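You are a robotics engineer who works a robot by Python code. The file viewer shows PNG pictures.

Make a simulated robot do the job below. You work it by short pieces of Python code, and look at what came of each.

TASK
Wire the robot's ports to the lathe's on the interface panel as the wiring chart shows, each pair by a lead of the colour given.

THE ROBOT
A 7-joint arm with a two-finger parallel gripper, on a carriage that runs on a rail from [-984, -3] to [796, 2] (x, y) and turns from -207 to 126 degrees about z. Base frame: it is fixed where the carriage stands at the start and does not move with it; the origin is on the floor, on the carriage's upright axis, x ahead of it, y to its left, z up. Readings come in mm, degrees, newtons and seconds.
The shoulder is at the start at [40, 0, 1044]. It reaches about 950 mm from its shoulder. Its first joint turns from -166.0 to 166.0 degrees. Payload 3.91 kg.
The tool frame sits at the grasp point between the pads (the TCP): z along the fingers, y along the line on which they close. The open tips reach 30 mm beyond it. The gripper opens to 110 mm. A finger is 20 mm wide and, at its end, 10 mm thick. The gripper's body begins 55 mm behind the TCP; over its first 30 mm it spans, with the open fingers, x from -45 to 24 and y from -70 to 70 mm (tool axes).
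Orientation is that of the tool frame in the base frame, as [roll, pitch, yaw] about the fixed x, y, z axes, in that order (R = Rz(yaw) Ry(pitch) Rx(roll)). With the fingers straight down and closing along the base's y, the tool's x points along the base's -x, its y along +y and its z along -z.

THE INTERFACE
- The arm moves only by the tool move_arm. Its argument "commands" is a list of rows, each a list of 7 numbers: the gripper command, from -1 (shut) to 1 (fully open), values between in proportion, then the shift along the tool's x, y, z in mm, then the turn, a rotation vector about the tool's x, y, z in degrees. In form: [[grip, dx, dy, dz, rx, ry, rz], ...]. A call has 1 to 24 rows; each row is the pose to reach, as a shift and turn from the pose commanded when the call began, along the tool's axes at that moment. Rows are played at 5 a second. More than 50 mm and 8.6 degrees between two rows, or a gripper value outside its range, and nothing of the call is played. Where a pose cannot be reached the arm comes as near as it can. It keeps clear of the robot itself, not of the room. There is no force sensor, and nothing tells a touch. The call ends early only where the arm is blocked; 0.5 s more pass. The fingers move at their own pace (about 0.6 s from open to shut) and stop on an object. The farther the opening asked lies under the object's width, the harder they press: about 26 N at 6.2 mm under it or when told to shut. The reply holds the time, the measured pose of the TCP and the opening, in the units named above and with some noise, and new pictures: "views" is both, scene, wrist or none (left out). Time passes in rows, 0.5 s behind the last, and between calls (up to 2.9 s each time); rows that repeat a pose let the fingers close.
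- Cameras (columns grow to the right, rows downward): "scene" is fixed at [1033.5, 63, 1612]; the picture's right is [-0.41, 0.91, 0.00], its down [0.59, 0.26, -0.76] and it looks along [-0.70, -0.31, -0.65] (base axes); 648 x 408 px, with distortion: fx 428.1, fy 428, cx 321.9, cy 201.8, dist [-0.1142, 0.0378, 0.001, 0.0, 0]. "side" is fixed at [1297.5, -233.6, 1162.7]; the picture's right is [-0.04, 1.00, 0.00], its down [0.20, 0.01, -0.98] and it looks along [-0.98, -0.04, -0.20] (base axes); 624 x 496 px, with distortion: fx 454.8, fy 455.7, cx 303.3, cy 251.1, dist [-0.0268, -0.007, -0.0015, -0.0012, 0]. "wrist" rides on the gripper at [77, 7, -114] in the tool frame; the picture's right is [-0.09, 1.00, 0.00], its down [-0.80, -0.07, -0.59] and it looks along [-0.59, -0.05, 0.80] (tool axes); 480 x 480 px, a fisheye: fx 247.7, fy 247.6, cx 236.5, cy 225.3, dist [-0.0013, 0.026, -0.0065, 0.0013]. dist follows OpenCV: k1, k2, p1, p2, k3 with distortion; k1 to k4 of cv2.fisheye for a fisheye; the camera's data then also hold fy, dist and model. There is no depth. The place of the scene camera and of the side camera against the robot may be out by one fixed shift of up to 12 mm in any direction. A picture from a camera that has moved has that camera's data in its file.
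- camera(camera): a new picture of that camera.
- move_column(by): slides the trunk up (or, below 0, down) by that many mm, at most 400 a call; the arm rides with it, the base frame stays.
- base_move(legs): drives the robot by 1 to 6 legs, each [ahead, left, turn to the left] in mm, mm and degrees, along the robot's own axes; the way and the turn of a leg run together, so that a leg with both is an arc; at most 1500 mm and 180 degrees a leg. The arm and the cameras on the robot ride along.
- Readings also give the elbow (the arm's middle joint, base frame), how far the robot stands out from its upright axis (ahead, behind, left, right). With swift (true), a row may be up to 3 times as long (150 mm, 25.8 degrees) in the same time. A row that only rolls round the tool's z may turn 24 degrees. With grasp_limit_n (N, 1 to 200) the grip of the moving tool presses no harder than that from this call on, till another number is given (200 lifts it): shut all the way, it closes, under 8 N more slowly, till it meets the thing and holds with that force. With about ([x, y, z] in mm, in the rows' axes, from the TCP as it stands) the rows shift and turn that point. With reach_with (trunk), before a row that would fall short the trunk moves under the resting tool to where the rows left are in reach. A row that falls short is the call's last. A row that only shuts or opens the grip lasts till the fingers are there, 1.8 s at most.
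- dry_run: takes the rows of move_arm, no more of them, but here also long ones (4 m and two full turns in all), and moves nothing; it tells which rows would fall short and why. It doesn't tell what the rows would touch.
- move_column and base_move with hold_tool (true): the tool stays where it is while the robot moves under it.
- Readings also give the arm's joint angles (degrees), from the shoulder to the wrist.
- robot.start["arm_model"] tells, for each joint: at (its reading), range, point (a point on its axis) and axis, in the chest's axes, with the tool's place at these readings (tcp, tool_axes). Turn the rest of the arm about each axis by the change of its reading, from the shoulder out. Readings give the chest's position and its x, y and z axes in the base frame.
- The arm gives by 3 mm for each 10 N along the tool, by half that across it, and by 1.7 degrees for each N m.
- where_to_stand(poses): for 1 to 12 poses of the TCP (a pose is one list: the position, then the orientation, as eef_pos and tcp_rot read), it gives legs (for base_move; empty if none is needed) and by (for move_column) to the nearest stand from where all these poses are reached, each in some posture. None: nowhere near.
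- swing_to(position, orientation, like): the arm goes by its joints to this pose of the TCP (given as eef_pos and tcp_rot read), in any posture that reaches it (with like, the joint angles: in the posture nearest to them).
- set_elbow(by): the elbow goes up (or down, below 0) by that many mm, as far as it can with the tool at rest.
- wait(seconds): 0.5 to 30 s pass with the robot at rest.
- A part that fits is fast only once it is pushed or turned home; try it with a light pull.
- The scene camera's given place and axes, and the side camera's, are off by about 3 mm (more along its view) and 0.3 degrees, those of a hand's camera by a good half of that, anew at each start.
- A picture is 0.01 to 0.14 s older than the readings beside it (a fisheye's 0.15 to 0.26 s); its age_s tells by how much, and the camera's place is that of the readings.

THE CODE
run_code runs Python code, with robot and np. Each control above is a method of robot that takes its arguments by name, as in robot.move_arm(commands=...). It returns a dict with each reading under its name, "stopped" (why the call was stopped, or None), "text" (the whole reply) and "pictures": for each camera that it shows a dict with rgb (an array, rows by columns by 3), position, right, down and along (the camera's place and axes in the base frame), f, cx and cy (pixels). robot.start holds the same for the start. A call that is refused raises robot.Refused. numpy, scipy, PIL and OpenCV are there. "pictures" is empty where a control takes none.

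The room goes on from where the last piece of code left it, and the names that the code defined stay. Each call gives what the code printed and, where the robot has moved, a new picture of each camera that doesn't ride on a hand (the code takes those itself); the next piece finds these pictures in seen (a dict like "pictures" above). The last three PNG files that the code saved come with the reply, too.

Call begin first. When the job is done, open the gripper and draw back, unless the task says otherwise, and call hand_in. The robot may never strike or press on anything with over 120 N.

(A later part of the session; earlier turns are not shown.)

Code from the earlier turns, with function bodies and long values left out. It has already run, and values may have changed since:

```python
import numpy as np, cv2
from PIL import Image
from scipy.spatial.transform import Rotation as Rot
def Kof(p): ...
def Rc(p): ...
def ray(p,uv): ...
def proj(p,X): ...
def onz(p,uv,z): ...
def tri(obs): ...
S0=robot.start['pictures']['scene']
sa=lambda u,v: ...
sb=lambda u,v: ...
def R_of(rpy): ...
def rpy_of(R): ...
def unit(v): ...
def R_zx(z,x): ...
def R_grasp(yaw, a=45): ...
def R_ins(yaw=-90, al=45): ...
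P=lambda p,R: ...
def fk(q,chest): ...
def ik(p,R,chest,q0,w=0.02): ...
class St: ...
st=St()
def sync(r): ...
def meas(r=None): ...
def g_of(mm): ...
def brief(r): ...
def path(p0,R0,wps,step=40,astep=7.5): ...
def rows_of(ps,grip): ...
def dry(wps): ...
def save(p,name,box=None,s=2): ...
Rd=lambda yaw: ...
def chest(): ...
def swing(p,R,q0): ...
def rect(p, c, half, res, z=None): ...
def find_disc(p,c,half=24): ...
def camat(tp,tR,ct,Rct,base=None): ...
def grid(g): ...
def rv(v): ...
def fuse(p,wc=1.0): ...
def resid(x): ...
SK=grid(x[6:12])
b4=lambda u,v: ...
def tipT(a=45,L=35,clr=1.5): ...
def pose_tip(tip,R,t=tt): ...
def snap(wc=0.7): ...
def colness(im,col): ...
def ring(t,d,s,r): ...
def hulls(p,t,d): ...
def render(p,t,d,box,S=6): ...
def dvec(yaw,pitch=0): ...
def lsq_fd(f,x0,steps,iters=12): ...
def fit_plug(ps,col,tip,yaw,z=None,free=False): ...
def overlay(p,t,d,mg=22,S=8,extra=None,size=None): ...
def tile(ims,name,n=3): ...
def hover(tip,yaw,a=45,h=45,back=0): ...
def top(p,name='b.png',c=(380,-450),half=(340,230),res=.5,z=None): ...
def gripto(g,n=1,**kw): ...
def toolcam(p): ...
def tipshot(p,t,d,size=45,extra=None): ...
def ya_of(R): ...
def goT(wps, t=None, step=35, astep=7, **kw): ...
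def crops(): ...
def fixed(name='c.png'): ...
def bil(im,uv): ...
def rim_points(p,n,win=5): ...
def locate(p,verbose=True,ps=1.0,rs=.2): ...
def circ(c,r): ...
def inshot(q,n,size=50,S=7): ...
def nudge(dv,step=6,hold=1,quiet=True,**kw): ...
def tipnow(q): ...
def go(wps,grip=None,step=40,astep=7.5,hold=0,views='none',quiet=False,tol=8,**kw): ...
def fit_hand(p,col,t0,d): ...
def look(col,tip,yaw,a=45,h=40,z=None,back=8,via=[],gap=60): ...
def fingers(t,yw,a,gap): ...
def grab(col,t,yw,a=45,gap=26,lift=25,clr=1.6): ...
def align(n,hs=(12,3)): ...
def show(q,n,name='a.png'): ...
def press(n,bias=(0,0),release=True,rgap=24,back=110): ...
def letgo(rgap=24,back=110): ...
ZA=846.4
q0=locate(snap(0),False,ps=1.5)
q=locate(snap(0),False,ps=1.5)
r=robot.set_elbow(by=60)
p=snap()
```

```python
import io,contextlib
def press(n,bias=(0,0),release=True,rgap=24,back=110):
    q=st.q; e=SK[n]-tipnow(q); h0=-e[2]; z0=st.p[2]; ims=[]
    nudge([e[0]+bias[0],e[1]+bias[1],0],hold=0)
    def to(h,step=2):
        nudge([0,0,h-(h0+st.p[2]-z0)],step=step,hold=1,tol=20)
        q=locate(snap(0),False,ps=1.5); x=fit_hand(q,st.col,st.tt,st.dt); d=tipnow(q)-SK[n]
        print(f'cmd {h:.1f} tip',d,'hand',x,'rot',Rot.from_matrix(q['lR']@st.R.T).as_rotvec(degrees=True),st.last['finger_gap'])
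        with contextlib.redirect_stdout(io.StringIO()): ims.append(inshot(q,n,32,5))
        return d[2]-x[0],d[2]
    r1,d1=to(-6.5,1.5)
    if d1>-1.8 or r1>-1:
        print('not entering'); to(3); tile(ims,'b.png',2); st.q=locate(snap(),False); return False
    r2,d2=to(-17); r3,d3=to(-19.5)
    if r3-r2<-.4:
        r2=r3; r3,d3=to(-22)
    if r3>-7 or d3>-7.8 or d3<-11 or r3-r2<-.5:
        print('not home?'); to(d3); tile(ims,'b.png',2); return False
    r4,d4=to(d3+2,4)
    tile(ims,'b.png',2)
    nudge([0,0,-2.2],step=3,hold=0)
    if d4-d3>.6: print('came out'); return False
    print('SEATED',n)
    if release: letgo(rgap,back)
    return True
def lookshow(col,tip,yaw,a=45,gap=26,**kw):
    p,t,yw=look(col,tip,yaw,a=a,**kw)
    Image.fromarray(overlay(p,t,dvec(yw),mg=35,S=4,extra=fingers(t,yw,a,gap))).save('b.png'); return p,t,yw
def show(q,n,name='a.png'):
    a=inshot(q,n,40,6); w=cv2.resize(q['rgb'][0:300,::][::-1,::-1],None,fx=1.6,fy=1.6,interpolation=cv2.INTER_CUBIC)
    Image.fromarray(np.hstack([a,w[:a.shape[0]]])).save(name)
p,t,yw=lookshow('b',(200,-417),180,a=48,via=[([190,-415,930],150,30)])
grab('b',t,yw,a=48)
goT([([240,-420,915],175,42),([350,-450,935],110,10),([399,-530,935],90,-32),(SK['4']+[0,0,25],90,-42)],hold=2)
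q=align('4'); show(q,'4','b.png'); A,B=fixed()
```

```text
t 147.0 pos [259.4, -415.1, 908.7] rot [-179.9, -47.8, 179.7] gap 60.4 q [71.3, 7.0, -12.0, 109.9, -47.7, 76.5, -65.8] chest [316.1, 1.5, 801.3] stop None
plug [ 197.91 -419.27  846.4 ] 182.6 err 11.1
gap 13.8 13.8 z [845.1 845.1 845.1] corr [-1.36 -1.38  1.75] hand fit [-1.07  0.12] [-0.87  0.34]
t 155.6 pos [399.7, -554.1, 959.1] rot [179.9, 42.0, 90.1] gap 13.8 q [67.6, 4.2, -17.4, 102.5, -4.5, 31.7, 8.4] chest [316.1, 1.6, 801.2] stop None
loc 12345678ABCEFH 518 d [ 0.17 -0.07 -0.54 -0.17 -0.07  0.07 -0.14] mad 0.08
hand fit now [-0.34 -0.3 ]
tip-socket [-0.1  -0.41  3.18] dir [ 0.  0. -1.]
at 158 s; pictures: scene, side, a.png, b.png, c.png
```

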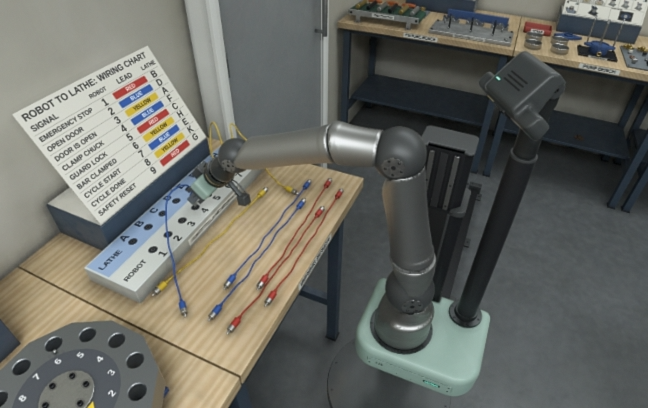

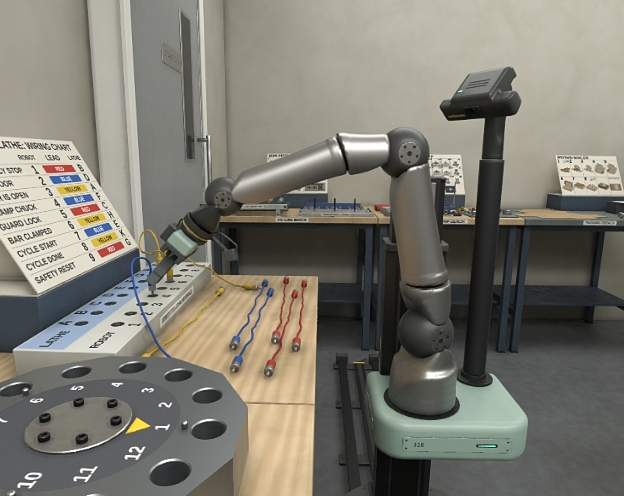

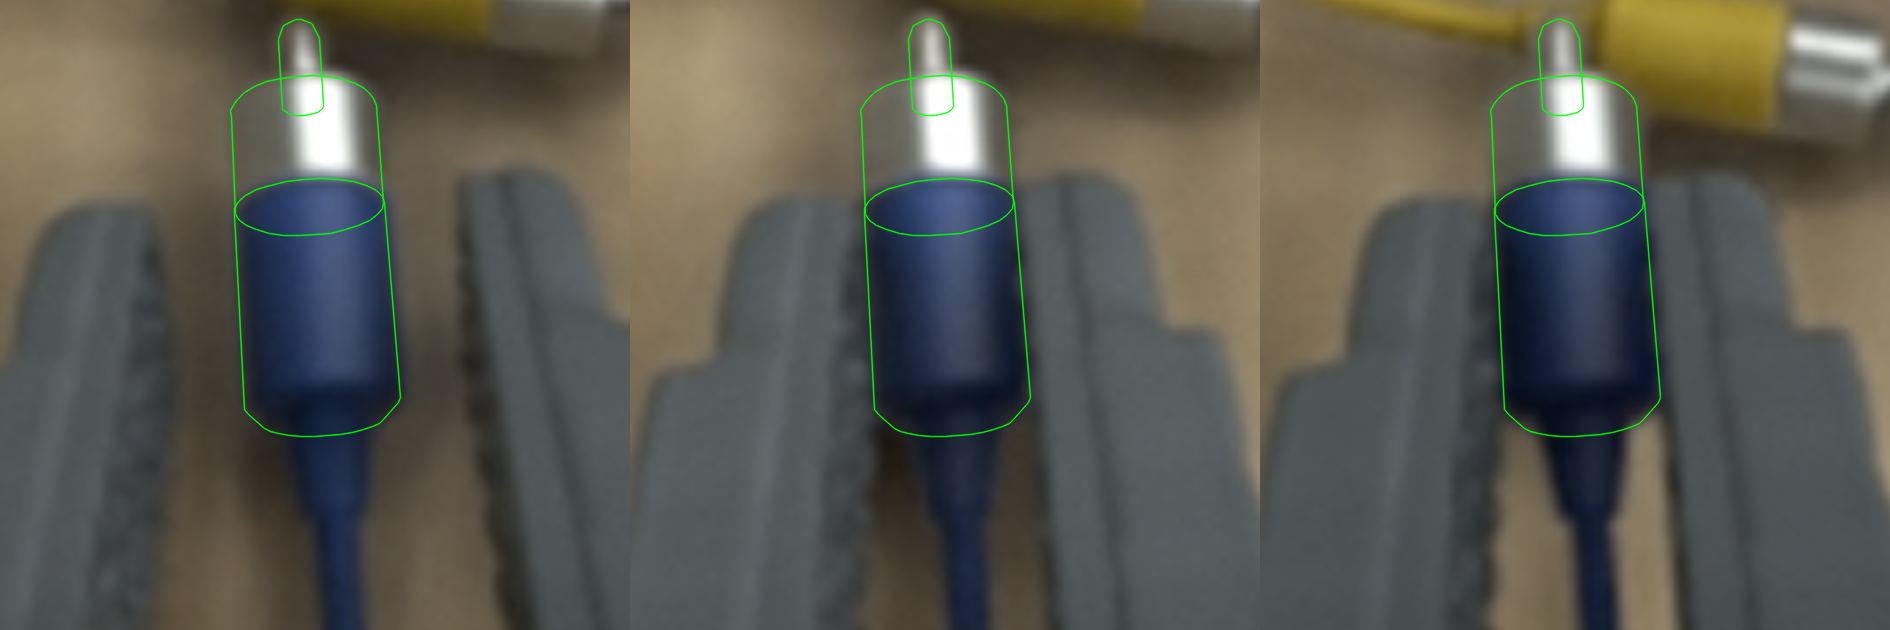

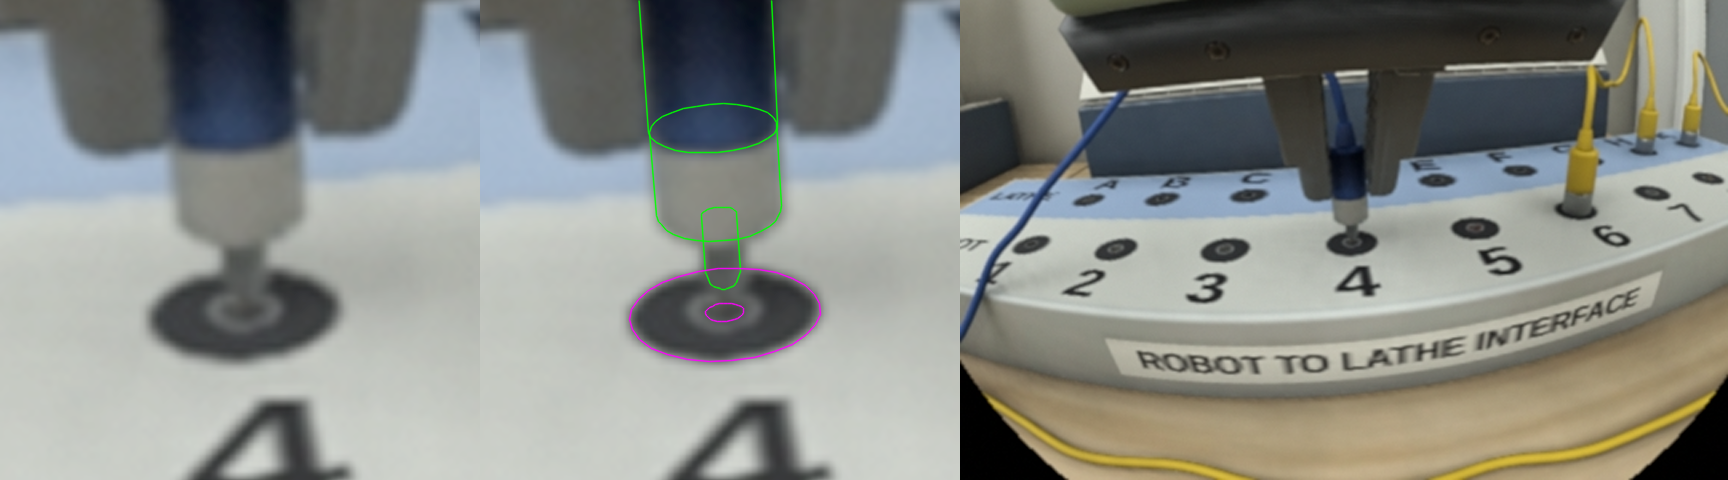

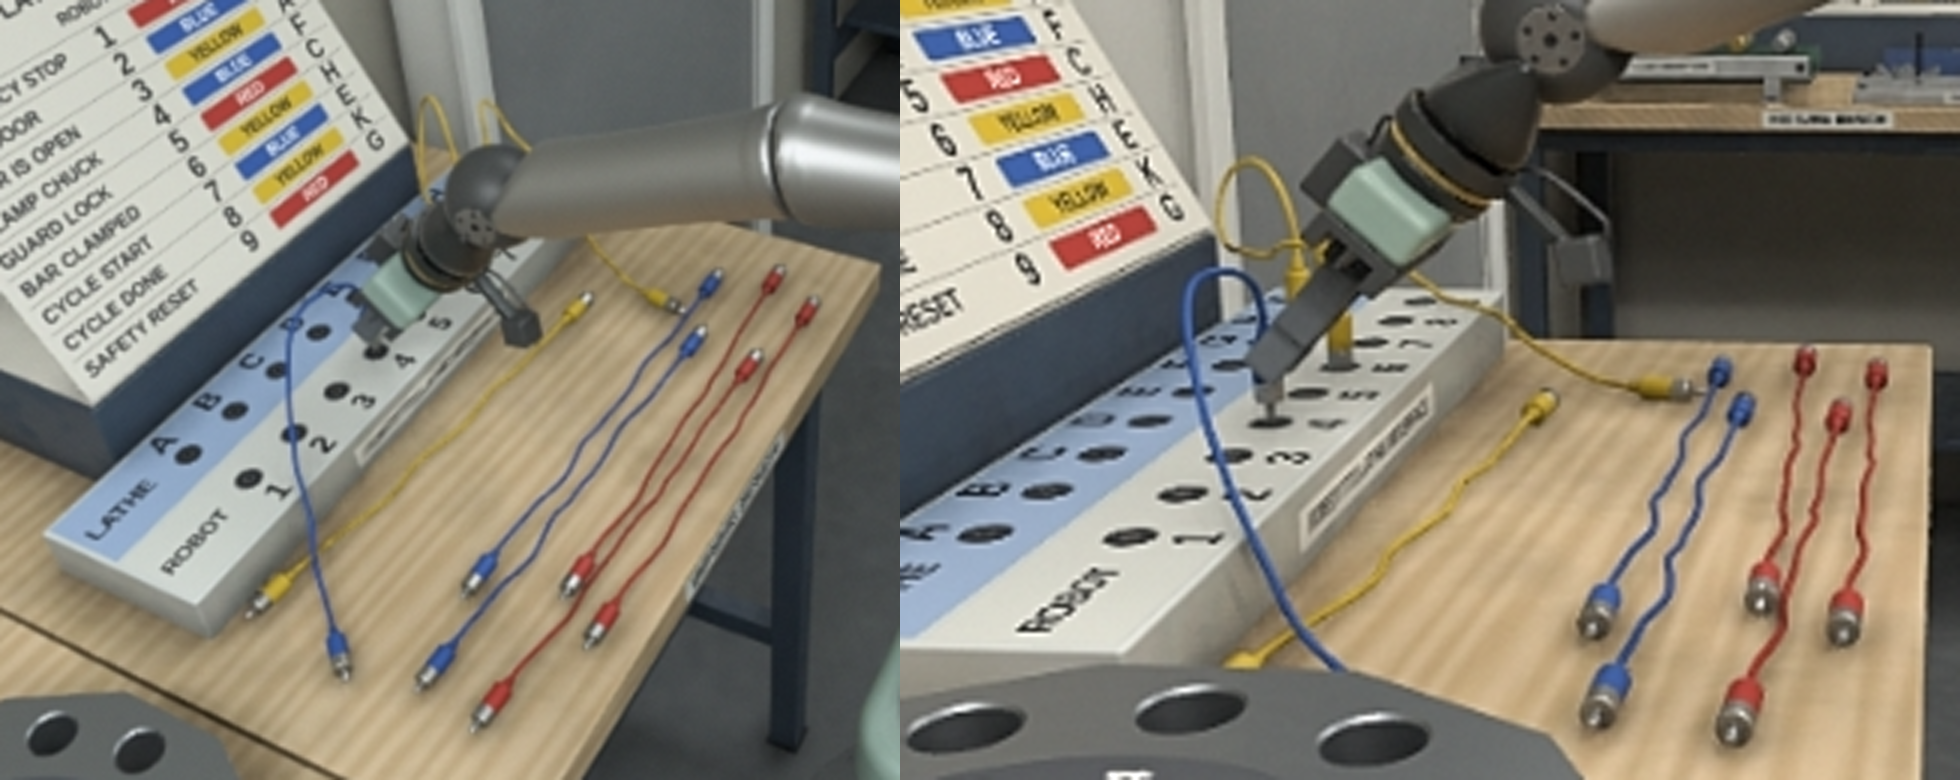

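```python
OFS=SK['5']-np.array([353.24,-579.99,887.61])
def sc(u,v,z=None):
    z=ZA if z is None else z
    return onz(S0,((u+.5)/3-.5+70,(v+.5)/3-.5+90),z-OFS[2])+OFS
def scplug(tip,rear):
    a,b=sc(*tip),sc(*rear); yw=np.degrees(np.arctan2(*(a-b)[1::-1])); yw=yw+360 if yw<-90 else yw
    print('from scene',a,round(yw)); return a[:2],yw
if press('4'):
    b_=np.array(Image.open('b.png')); Image.fromarray(b_).save('c.png')
    tip,yaw=scplug((346,680),(334,630))
    p,t,yw=lookshow('b',tip,yaw,a=45,via=[([560,-450,990],60,10)])
```

```text
cmd -6.5 tip [ 0.25 -0.52 -3.03] hand [-0.31 -0.2 ] rot [-0.46 -0.14  0.11] 13.8
cmd -17.0 tip [ 0.22 -0.54 -8.9 ] hand [-0.31 -0.19] rot [-0.89 -0.2   0.12] 13.8
cmd -19.5 tip [ 0.23 -0.61 -8.89] hand [-0.31 -0.16] rot [-1.27 -0.24  0.15] 13.8
cmd -6.9 tip [ 0.19 -0.52 -8.86] hand [-0.43 -0.16] rot [-0.3 -0.1  0.1] 13.8
SEATED 4
from scene [ 665.43 -411.07  846.4 ] 48
t 169.5 pos [628.9, -453.1, 909.2] rot [179.7, -45.2, 47.6] gap 59.6 q [70.5, 31.3, -3.6, 73.1, 40.0, 100.7, 57.0] chest [315.7, 1.8, 801.4] stop None
plug [ 670.12 -407.51  846.4 ] 47.4 err 11.4
at 169 s; pictures: scene, side, c.png, b.png
```

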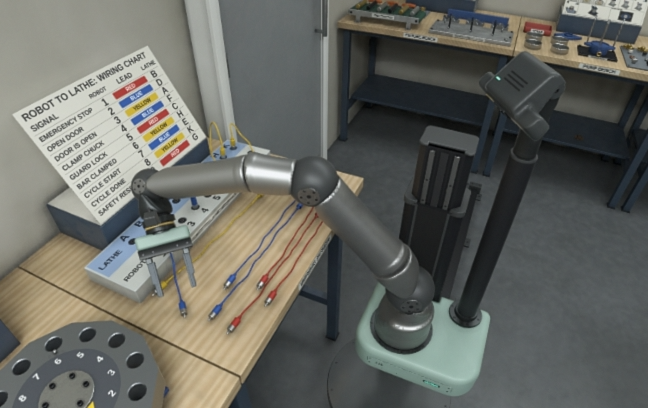

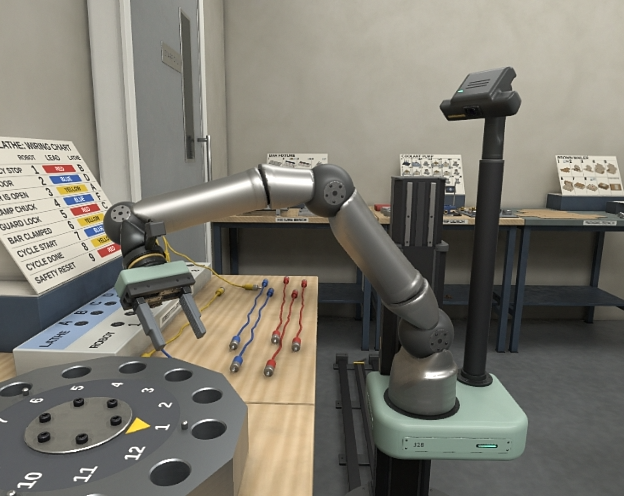

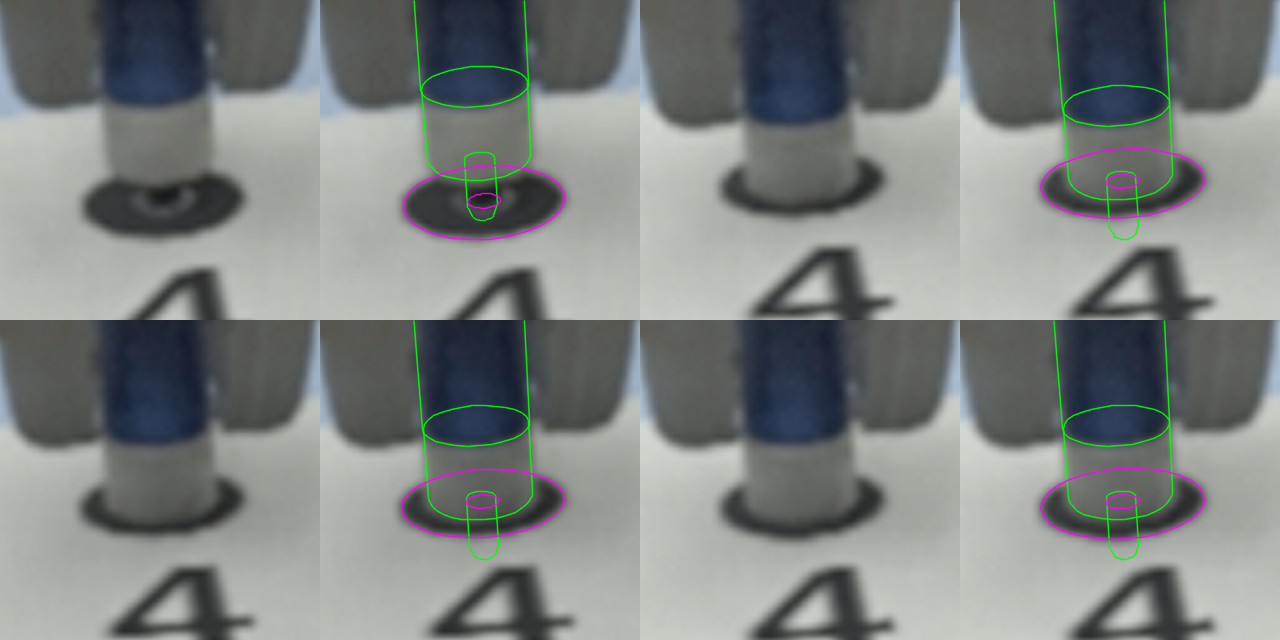

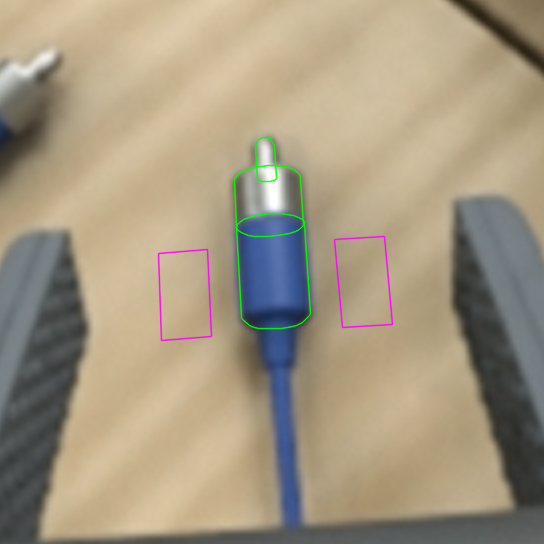

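```python
grab('b',t,yw,a=45)
goT([([630,-430,930],50,25),([530,-470,980],60,-30),([420,-490,1000],65,-45),([335,-555,985],62,-45),(SK['F']+[5,8,60],60,-45),(SK['F']+[0,0,25],60,-45)],hold=2)
q=align('F'); show(q,'F','b.png'); A,B=fixed()
```

```text
gap 13.7 13.7 z [846.3 846.3 846.3] corr [-1.16 -0.82  0.3 ] hand fit [-0.38  0.07] [-0.31  0.31]
t 179.0 pos [298.8, -621.2, 956.6] rot [179.3, 44.9, 59.2] gap 13.7 q [67.8, 16.8, -25.8, 89.2, -22.2, 37.5, 43.4] chest [315.7, 1.9, 801.4] stop None
loc 56789DEFGHK 373 d [ 0.35 -0.19 -0.98 -0.16 -0.04 -0.01 -0.07] mad 0.08
hand fit now [ 0.24 -0.06]
tip-socket [-0.22 -0.58  2.93] dir [ 0.   -0.01 -1.  ]
at 181 s; pictures: scene, side, a.png, b.png, c.png
```

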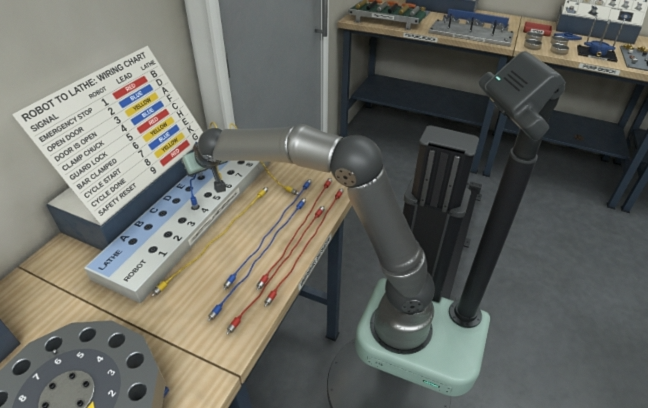

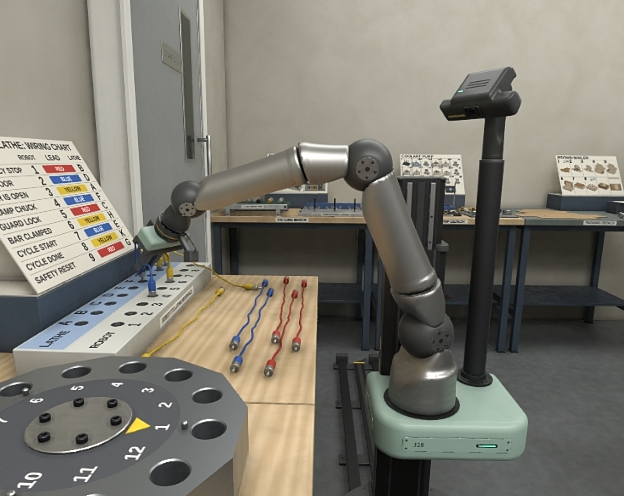

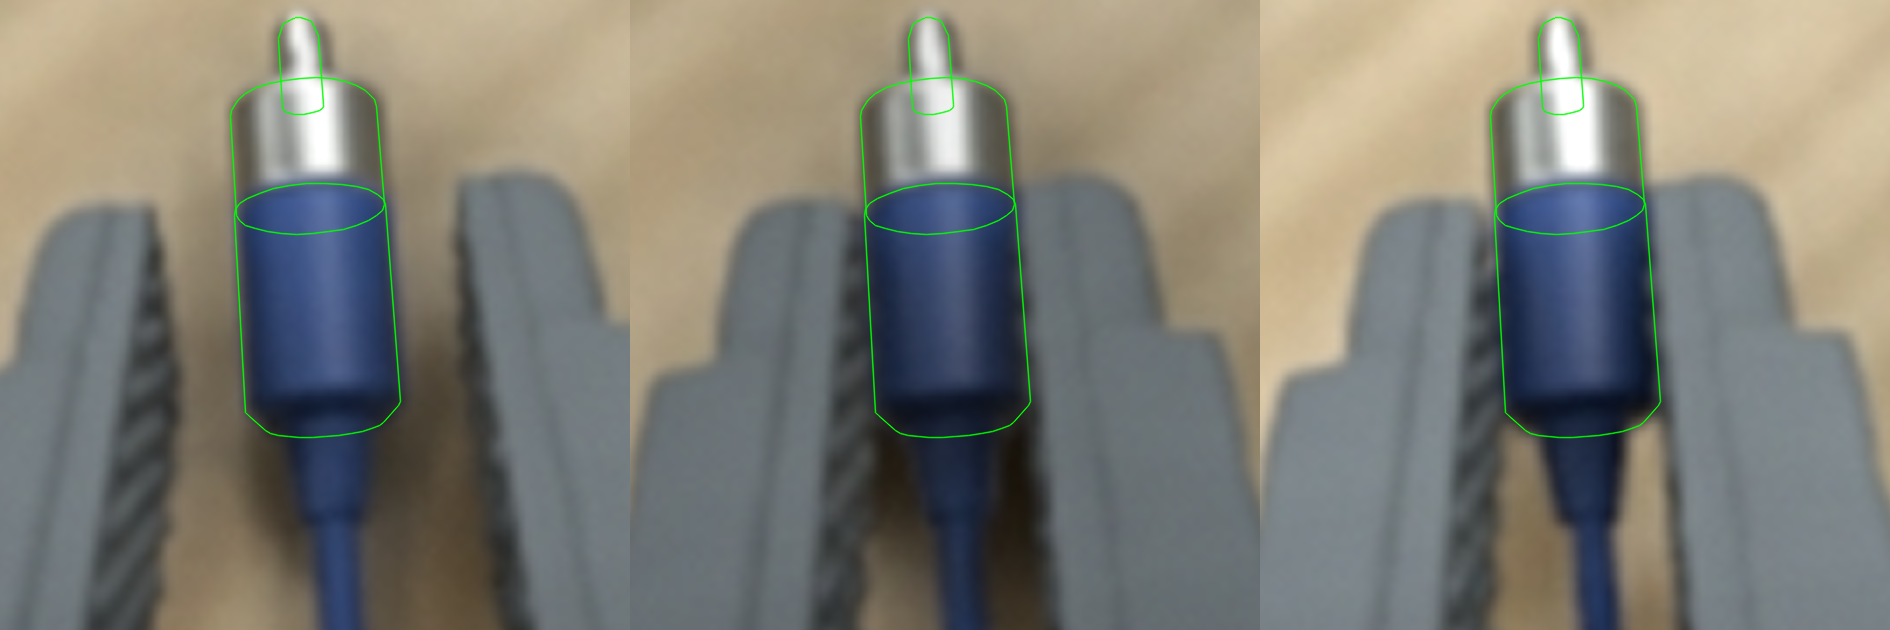

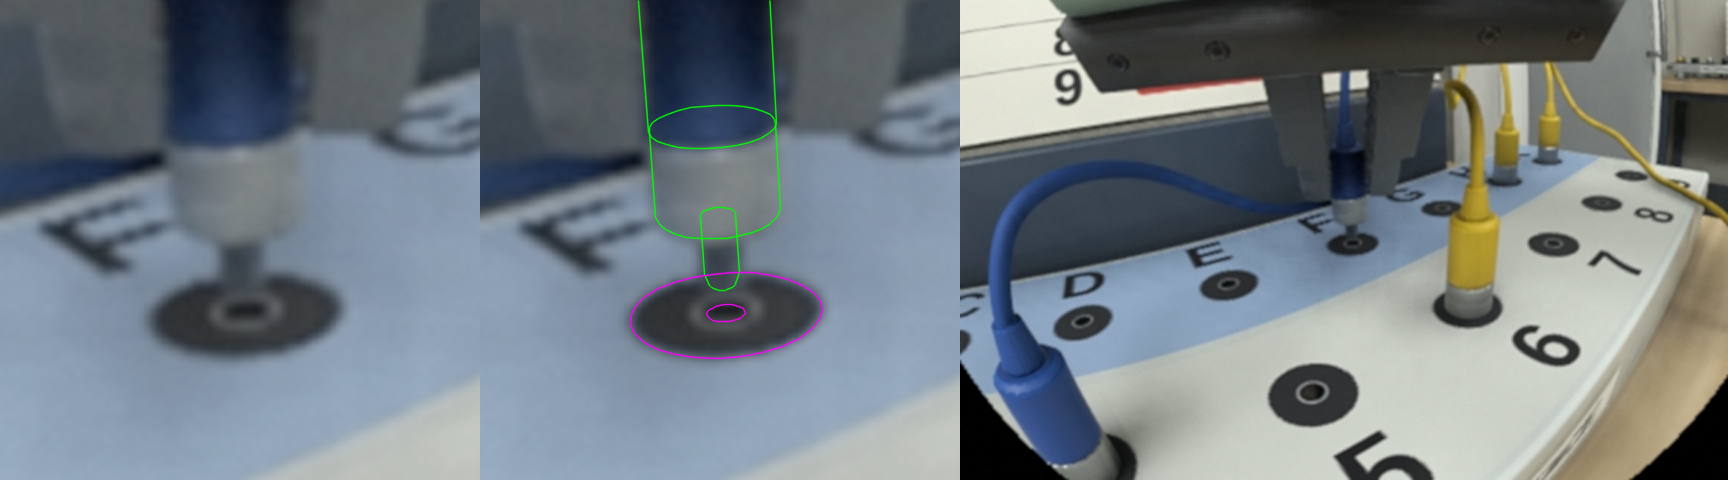

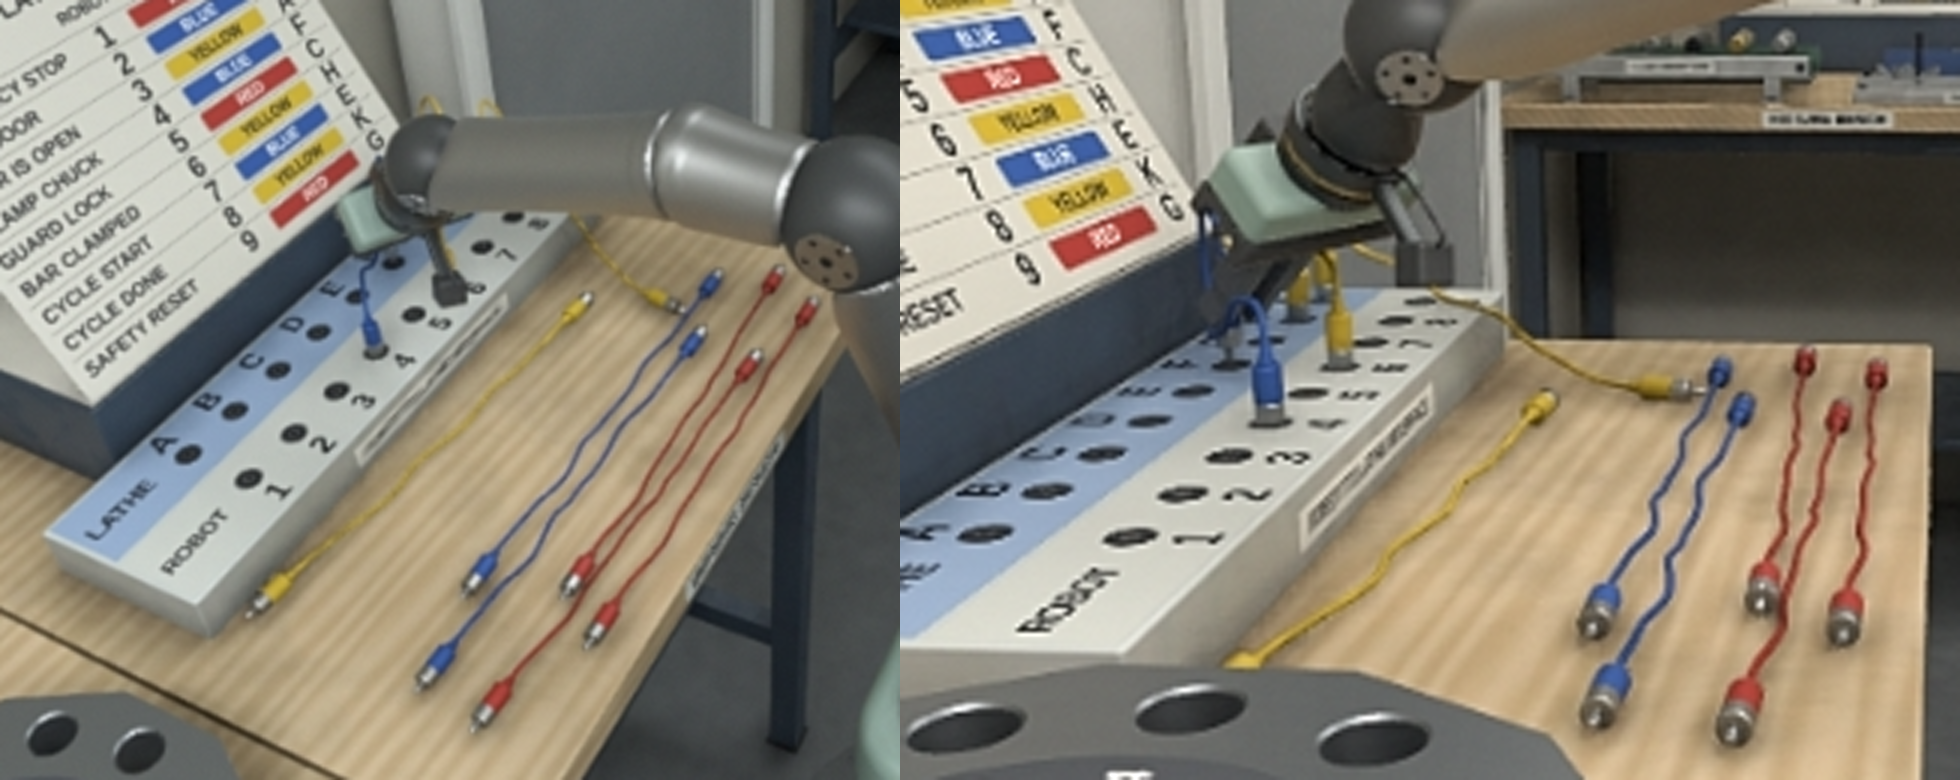

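```python
def keep(a='b.png',b='c.png'): Image.open(a).copy().save(b)
if press('F',back=130):
    keep()
    goT([([300,-520,1010],85,-20),([250,-560,1000],90,-5)],hold=2,grip=1)
    p=snap(); save(p,'a.png',(0,0,480,280),3)
    tip,yaw=scplug((688,312),(648,293))
    p,t,yw=lookshow('y',tip,yaw,a=42,via=[([210,-420,960],85,20)],h=30)
```

```text
cmd -6.5 tip [-0.17  0.03 -2.48] hand [0.2  0.01] rot [-0.31 -0.11 -0.08] 13.7
cmd -17.0 tip [-0.12  0.02 -8.44] hand [0.38 0.04] rot [-0.75  0.03 -0.01] 13.7
cmd -19.5 tip [-0.01 -0.09 -8.53] hand [ 0.31 -0.01] rot [-1.07  0.14  0.02] 13.8
cmd -6.5 tip [ 0.11  0.05 -8.55] hand [ 0.29 -0.07] rot [-0.06 -0.15 -0.03] 13.7
SEATED F
t 191.8 pos [250.1, -574.3, 1049.7] rot [179.8, 4.9, 89.9] gap 109.5 q [89.5, 34.8, -29.0, 37.4, 18.9, 105.8, -17.3] chest [316.9, 1.2, 801.1] stop None
from scene [ 198.45 -372.05  846.4 ] 78
STOPPED t: 193.9
eef_pos: [196.7, -440.6, 946.8]
tcp_rot: [179.9, -31.5, 81.3]
finger_gap: 59.6
joint angles: [95.4, 29.2, -20.2, 67.5, 1.0, 115.2, -17.0]
elbow: [326.3, -212.3, 1115.8]
out of reach, approached as far as the arm can: row 8 (row 8: joint 6 at its end (1 is at the shoulder); short by 24.0 mm and 6.0 degrees)
joints allow a turn about the tool's z of: [190.0, -160.0]
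trunk travel left (down, up): [-246.0, 344.0]
robot x, y, heading: [317.1, 4.2, 0.0]
stands out: [690.0, 1511.0, 220.0, 612.0]
chest position: [317.1, 1.0, 801.0]
chest axes: [[1.0, -0.0015, 0.0], [0.0015, 1.0, 0.0], [0.0, 0.0, 1.0]]
Traceback (most recent call last):
  File "code37", line 28, in lookshow
    p,t,yw=look(col,tip,yaw,a=a,**kw)
           ~~~~^^^^^^^^^^^^^^^^^^^^^^
  File "code30", line 11, in look
    goT(via+[(np.array([tip[0],tip[1],z+h])-dvec(yaw)*back,yaw,a)],hold=2,grip=g_of(gap))
    ~~~^^^^^^^^^^^^^^^^^^^^^^^^^^^^^^^^^^^^^^^^^^^^^^^^^^^^^^^^^^^^^^^^^^^^^^^^^^^^^^^^^^
  File "code22", line 17, in goT
    return go(out,step=49,astep=8.5,**kw)
  File "code28", line 11, in go
    print('STOPPED',r['text']); sync(r); raise RuntimeError('stopped')
                                         ^^^^^^^^^^^^^^^^^^^^^^^^^^^^^
RuntimeError: stopped
at 194 s; pictures: scene, side, b.png, c.png, a.png
```

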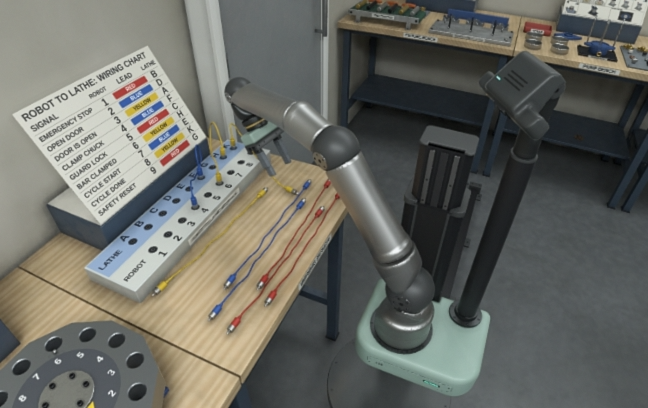

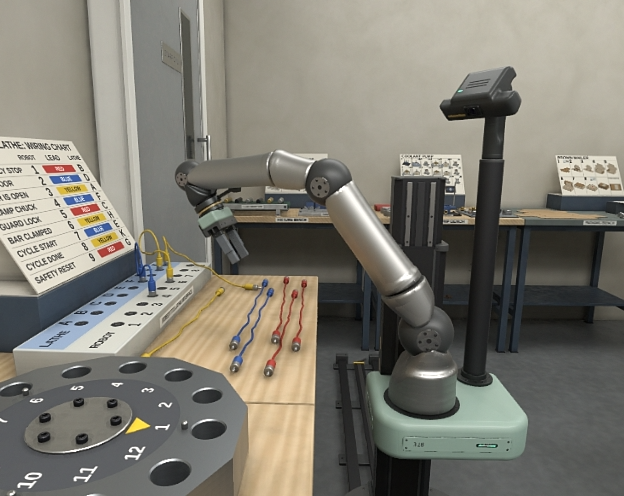

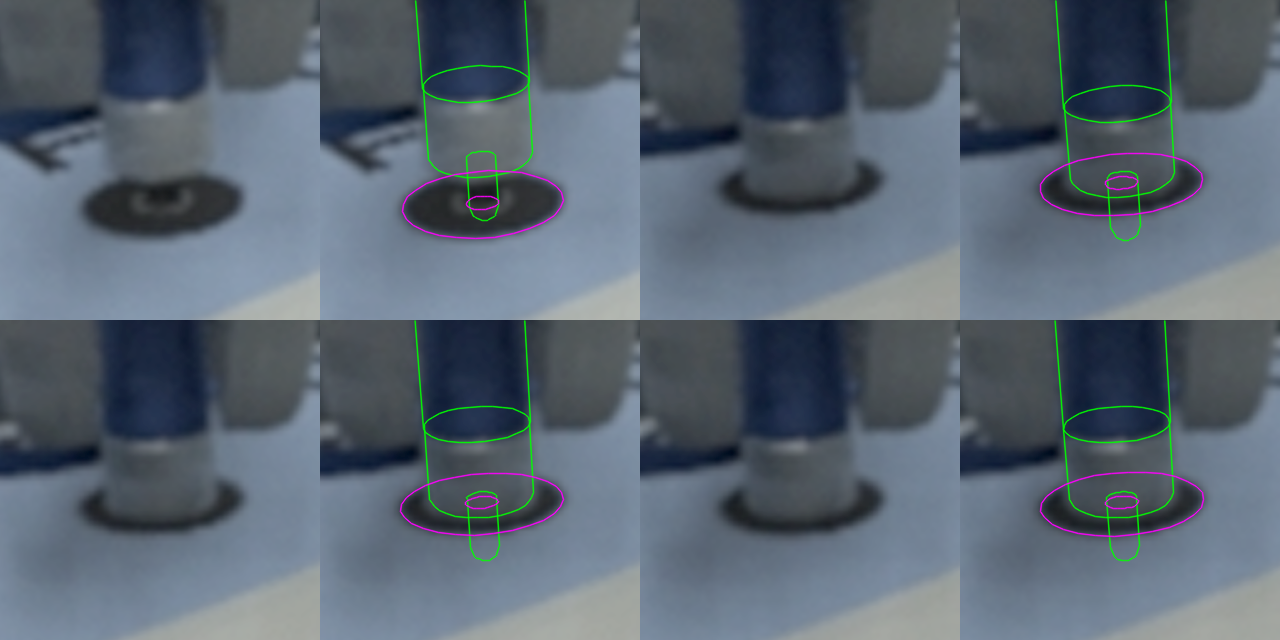

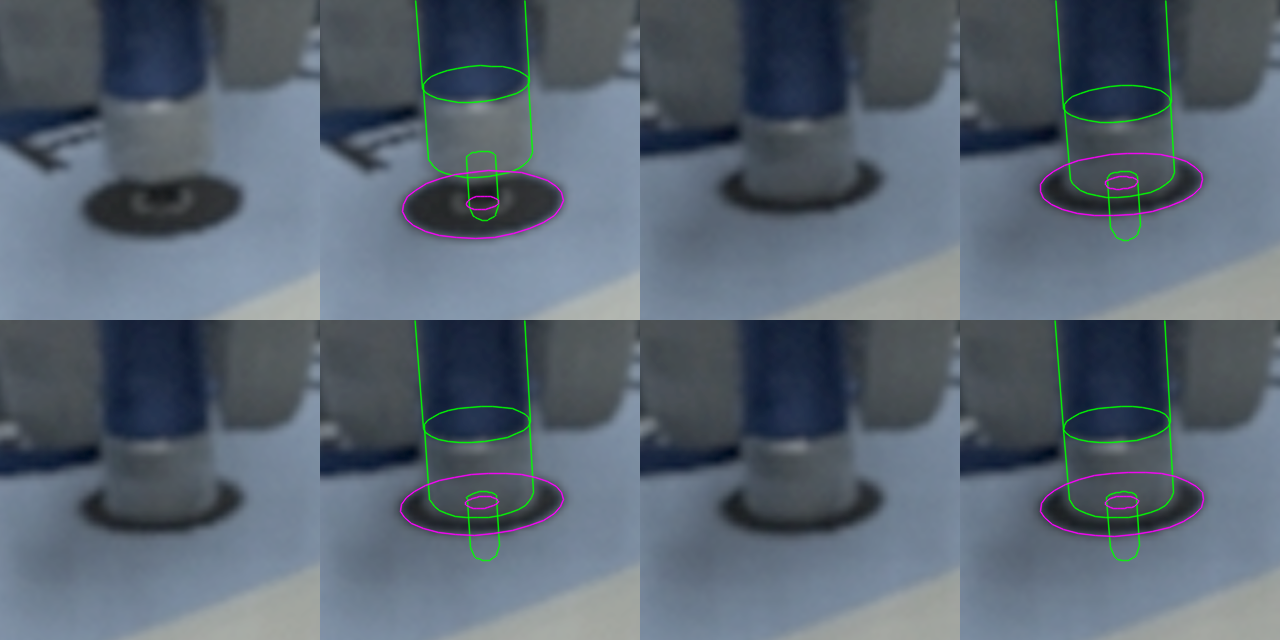

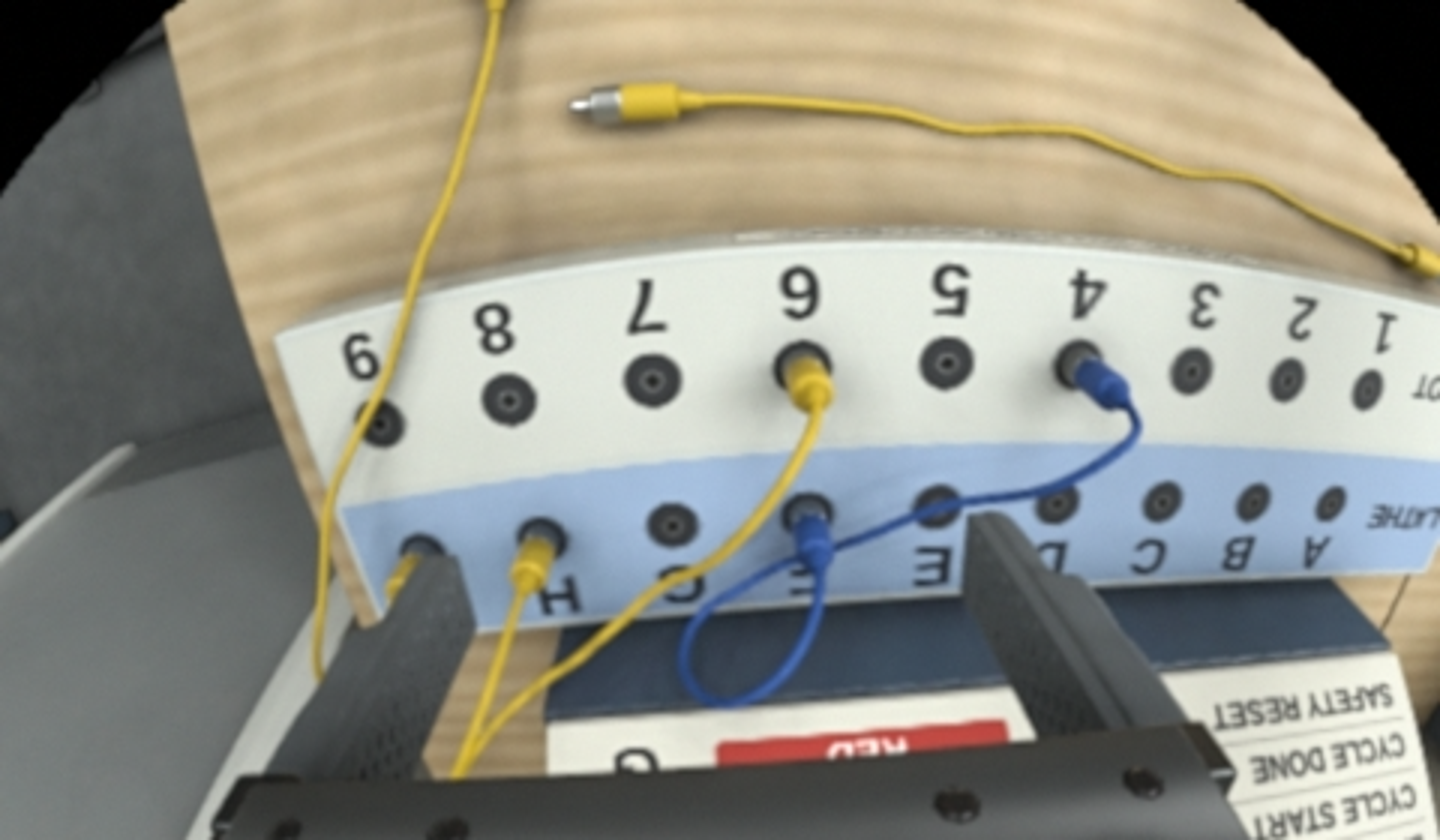

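```python
def qfor(tip,yaw,a,cz,ta=None):
    R=R_grasp(yaw,a); p_=np.array(tip,float)-R@tipT(ta or (a if a>0 else 90+a))[0]
    q,e=ik(p_,R,np.array([chest()[0],1,cz]),np.array([90,10,0,100,0,50,0.]),w=np.array([.002,.002,.1,.002,.002,.002,.002])); return np.round(q),round(e,1)
for cz in (880,950,1020): print(cz,qfor([198,-378,880],78,42,cz),qfor(SK['8'],90,-48,cz))
def trunk(z):
    r=robot.move_column(by=float(z-chest()[2]),hold_tool=True); st.last=r
    e=np.array(r['eef_pos'])-st.p; print('trunk',r['chest position'],e,r['joint angles'],r['stopped'])
    if r['stopped'] or np.linalg.norm(e)>3: sync(r)
trunk(960)
p,t,yw=lookshow('y',tip,yaw,a=42,h=30)
```

```text
880 (array([109.,  35.,  -0.,  79.,  -5., 107.,  -7.]), np.float64(0.0)) (array([114.,  13.,   0., 111.,  61.,  21., -76.]), np.float64(0.0))
950 (array([109.,  39.,  -0.,  83.,  -5.,  99.,  -6.]), np.float64(0.0)) (array([ 114.,   19.,   -0.,  116.,   90.,   18., -107.]), np.float64(0.0))
1020 (array([109.,  45.,  -0.,  86.,  -5.,  91.,  -6.]), np.float64(0.0)) (array([114.,  27.,   0., 118., -61., -21.,  43.]), np.float64(0.0))
trunk [316.0, 0.9, 959.5] [ 1.5  0.4 -2.1] [93.8, 34.5, -20.5, 85.1, 3.5, 92.9, -16.3] None
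t 197.8 pos [188.6, -425.8, 899.2] rot [-179.6, -41.9, 77.6] gap 59.6 q [95.6, 42.2, -21.0, 83.7, 3.9, 97.3, -15.6] chest [315.9, 0.7, 959.5] stop None
plug [ 197.36 -377.05  846.4 ] 77.6 err 18.7
at 198 s; pictures: scene, side, b.png
```

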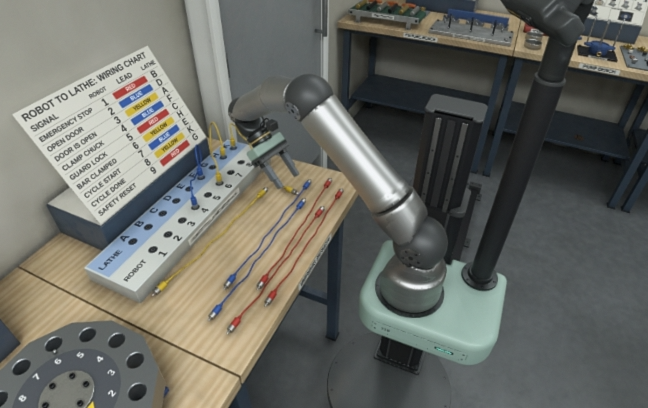

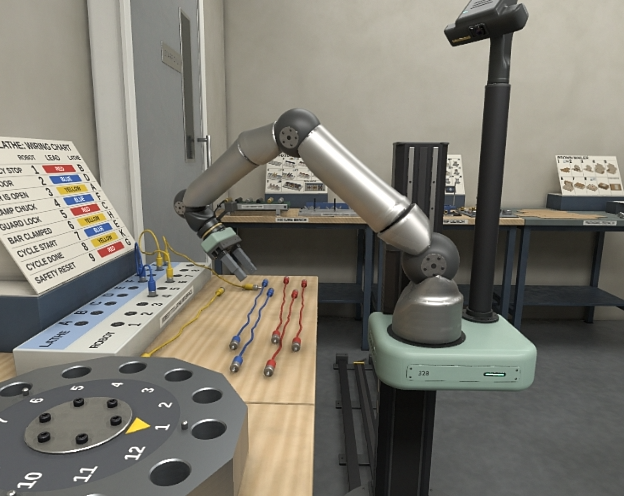

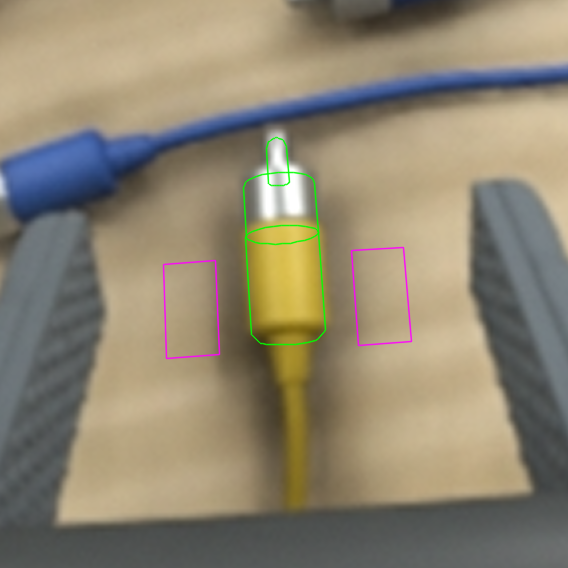

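```python
grab('y',t,yw,a=42)
goT([([195,-410,920],80,20),([190,-450,950],85,-10)],hold=0)
trunk(810)
goT([([185,-500,960],90,-48),(SK['8']+[0,0,60],90,-48),(SK['8']+[0,0,25],90,-48)],hold=2)
q=align('8'); show(q,'8','b.png'); A,B=fixed()
```

```text
gap 13.5 13.5 z [845.9 845.9 845.9] corr [-1.61 -0.42  0.33] hand fit [ 0.67 -0.18] [ 0.64 -0.18]
t 203.8 pos [188.8, -461.2, 1001.7] rot [180.0, 10.0, 85.1] gap 13.5 q [92.2, 12.5, -21.6, 103.5, 9.4, 55.4, -22.8] chest [316.0, 0.7, 959.4] stop None
trunk [317.0, 0.9, 811.5] [0.79 0.25 1.97] [93.5, 9.2, -20.4, 83.6, 6.5, 78.3, -19.3] None
t 209.0 pos [174.8, -553.3, 959.1] rot [-180.0, 48.3, 89.9] gap 13.5 q [93.1, 8.3, -23.3, 102.3, 44.0, 31.6, -55.0] chest [317.0, 0.9, 811.6] stop None
loc 56789CDEFGHK 344 d [-0.54 -0.25  0.08 -0.24  0.03 -0.01 -0.12] mad 0.09
hand fit now [-0.2  -0.02]
tip-socket [-0.48 -0.23  3.13] dir [-0. -0. -1.]
at 211 s; pictures: scene, side, a.png, b.png, c.png
```

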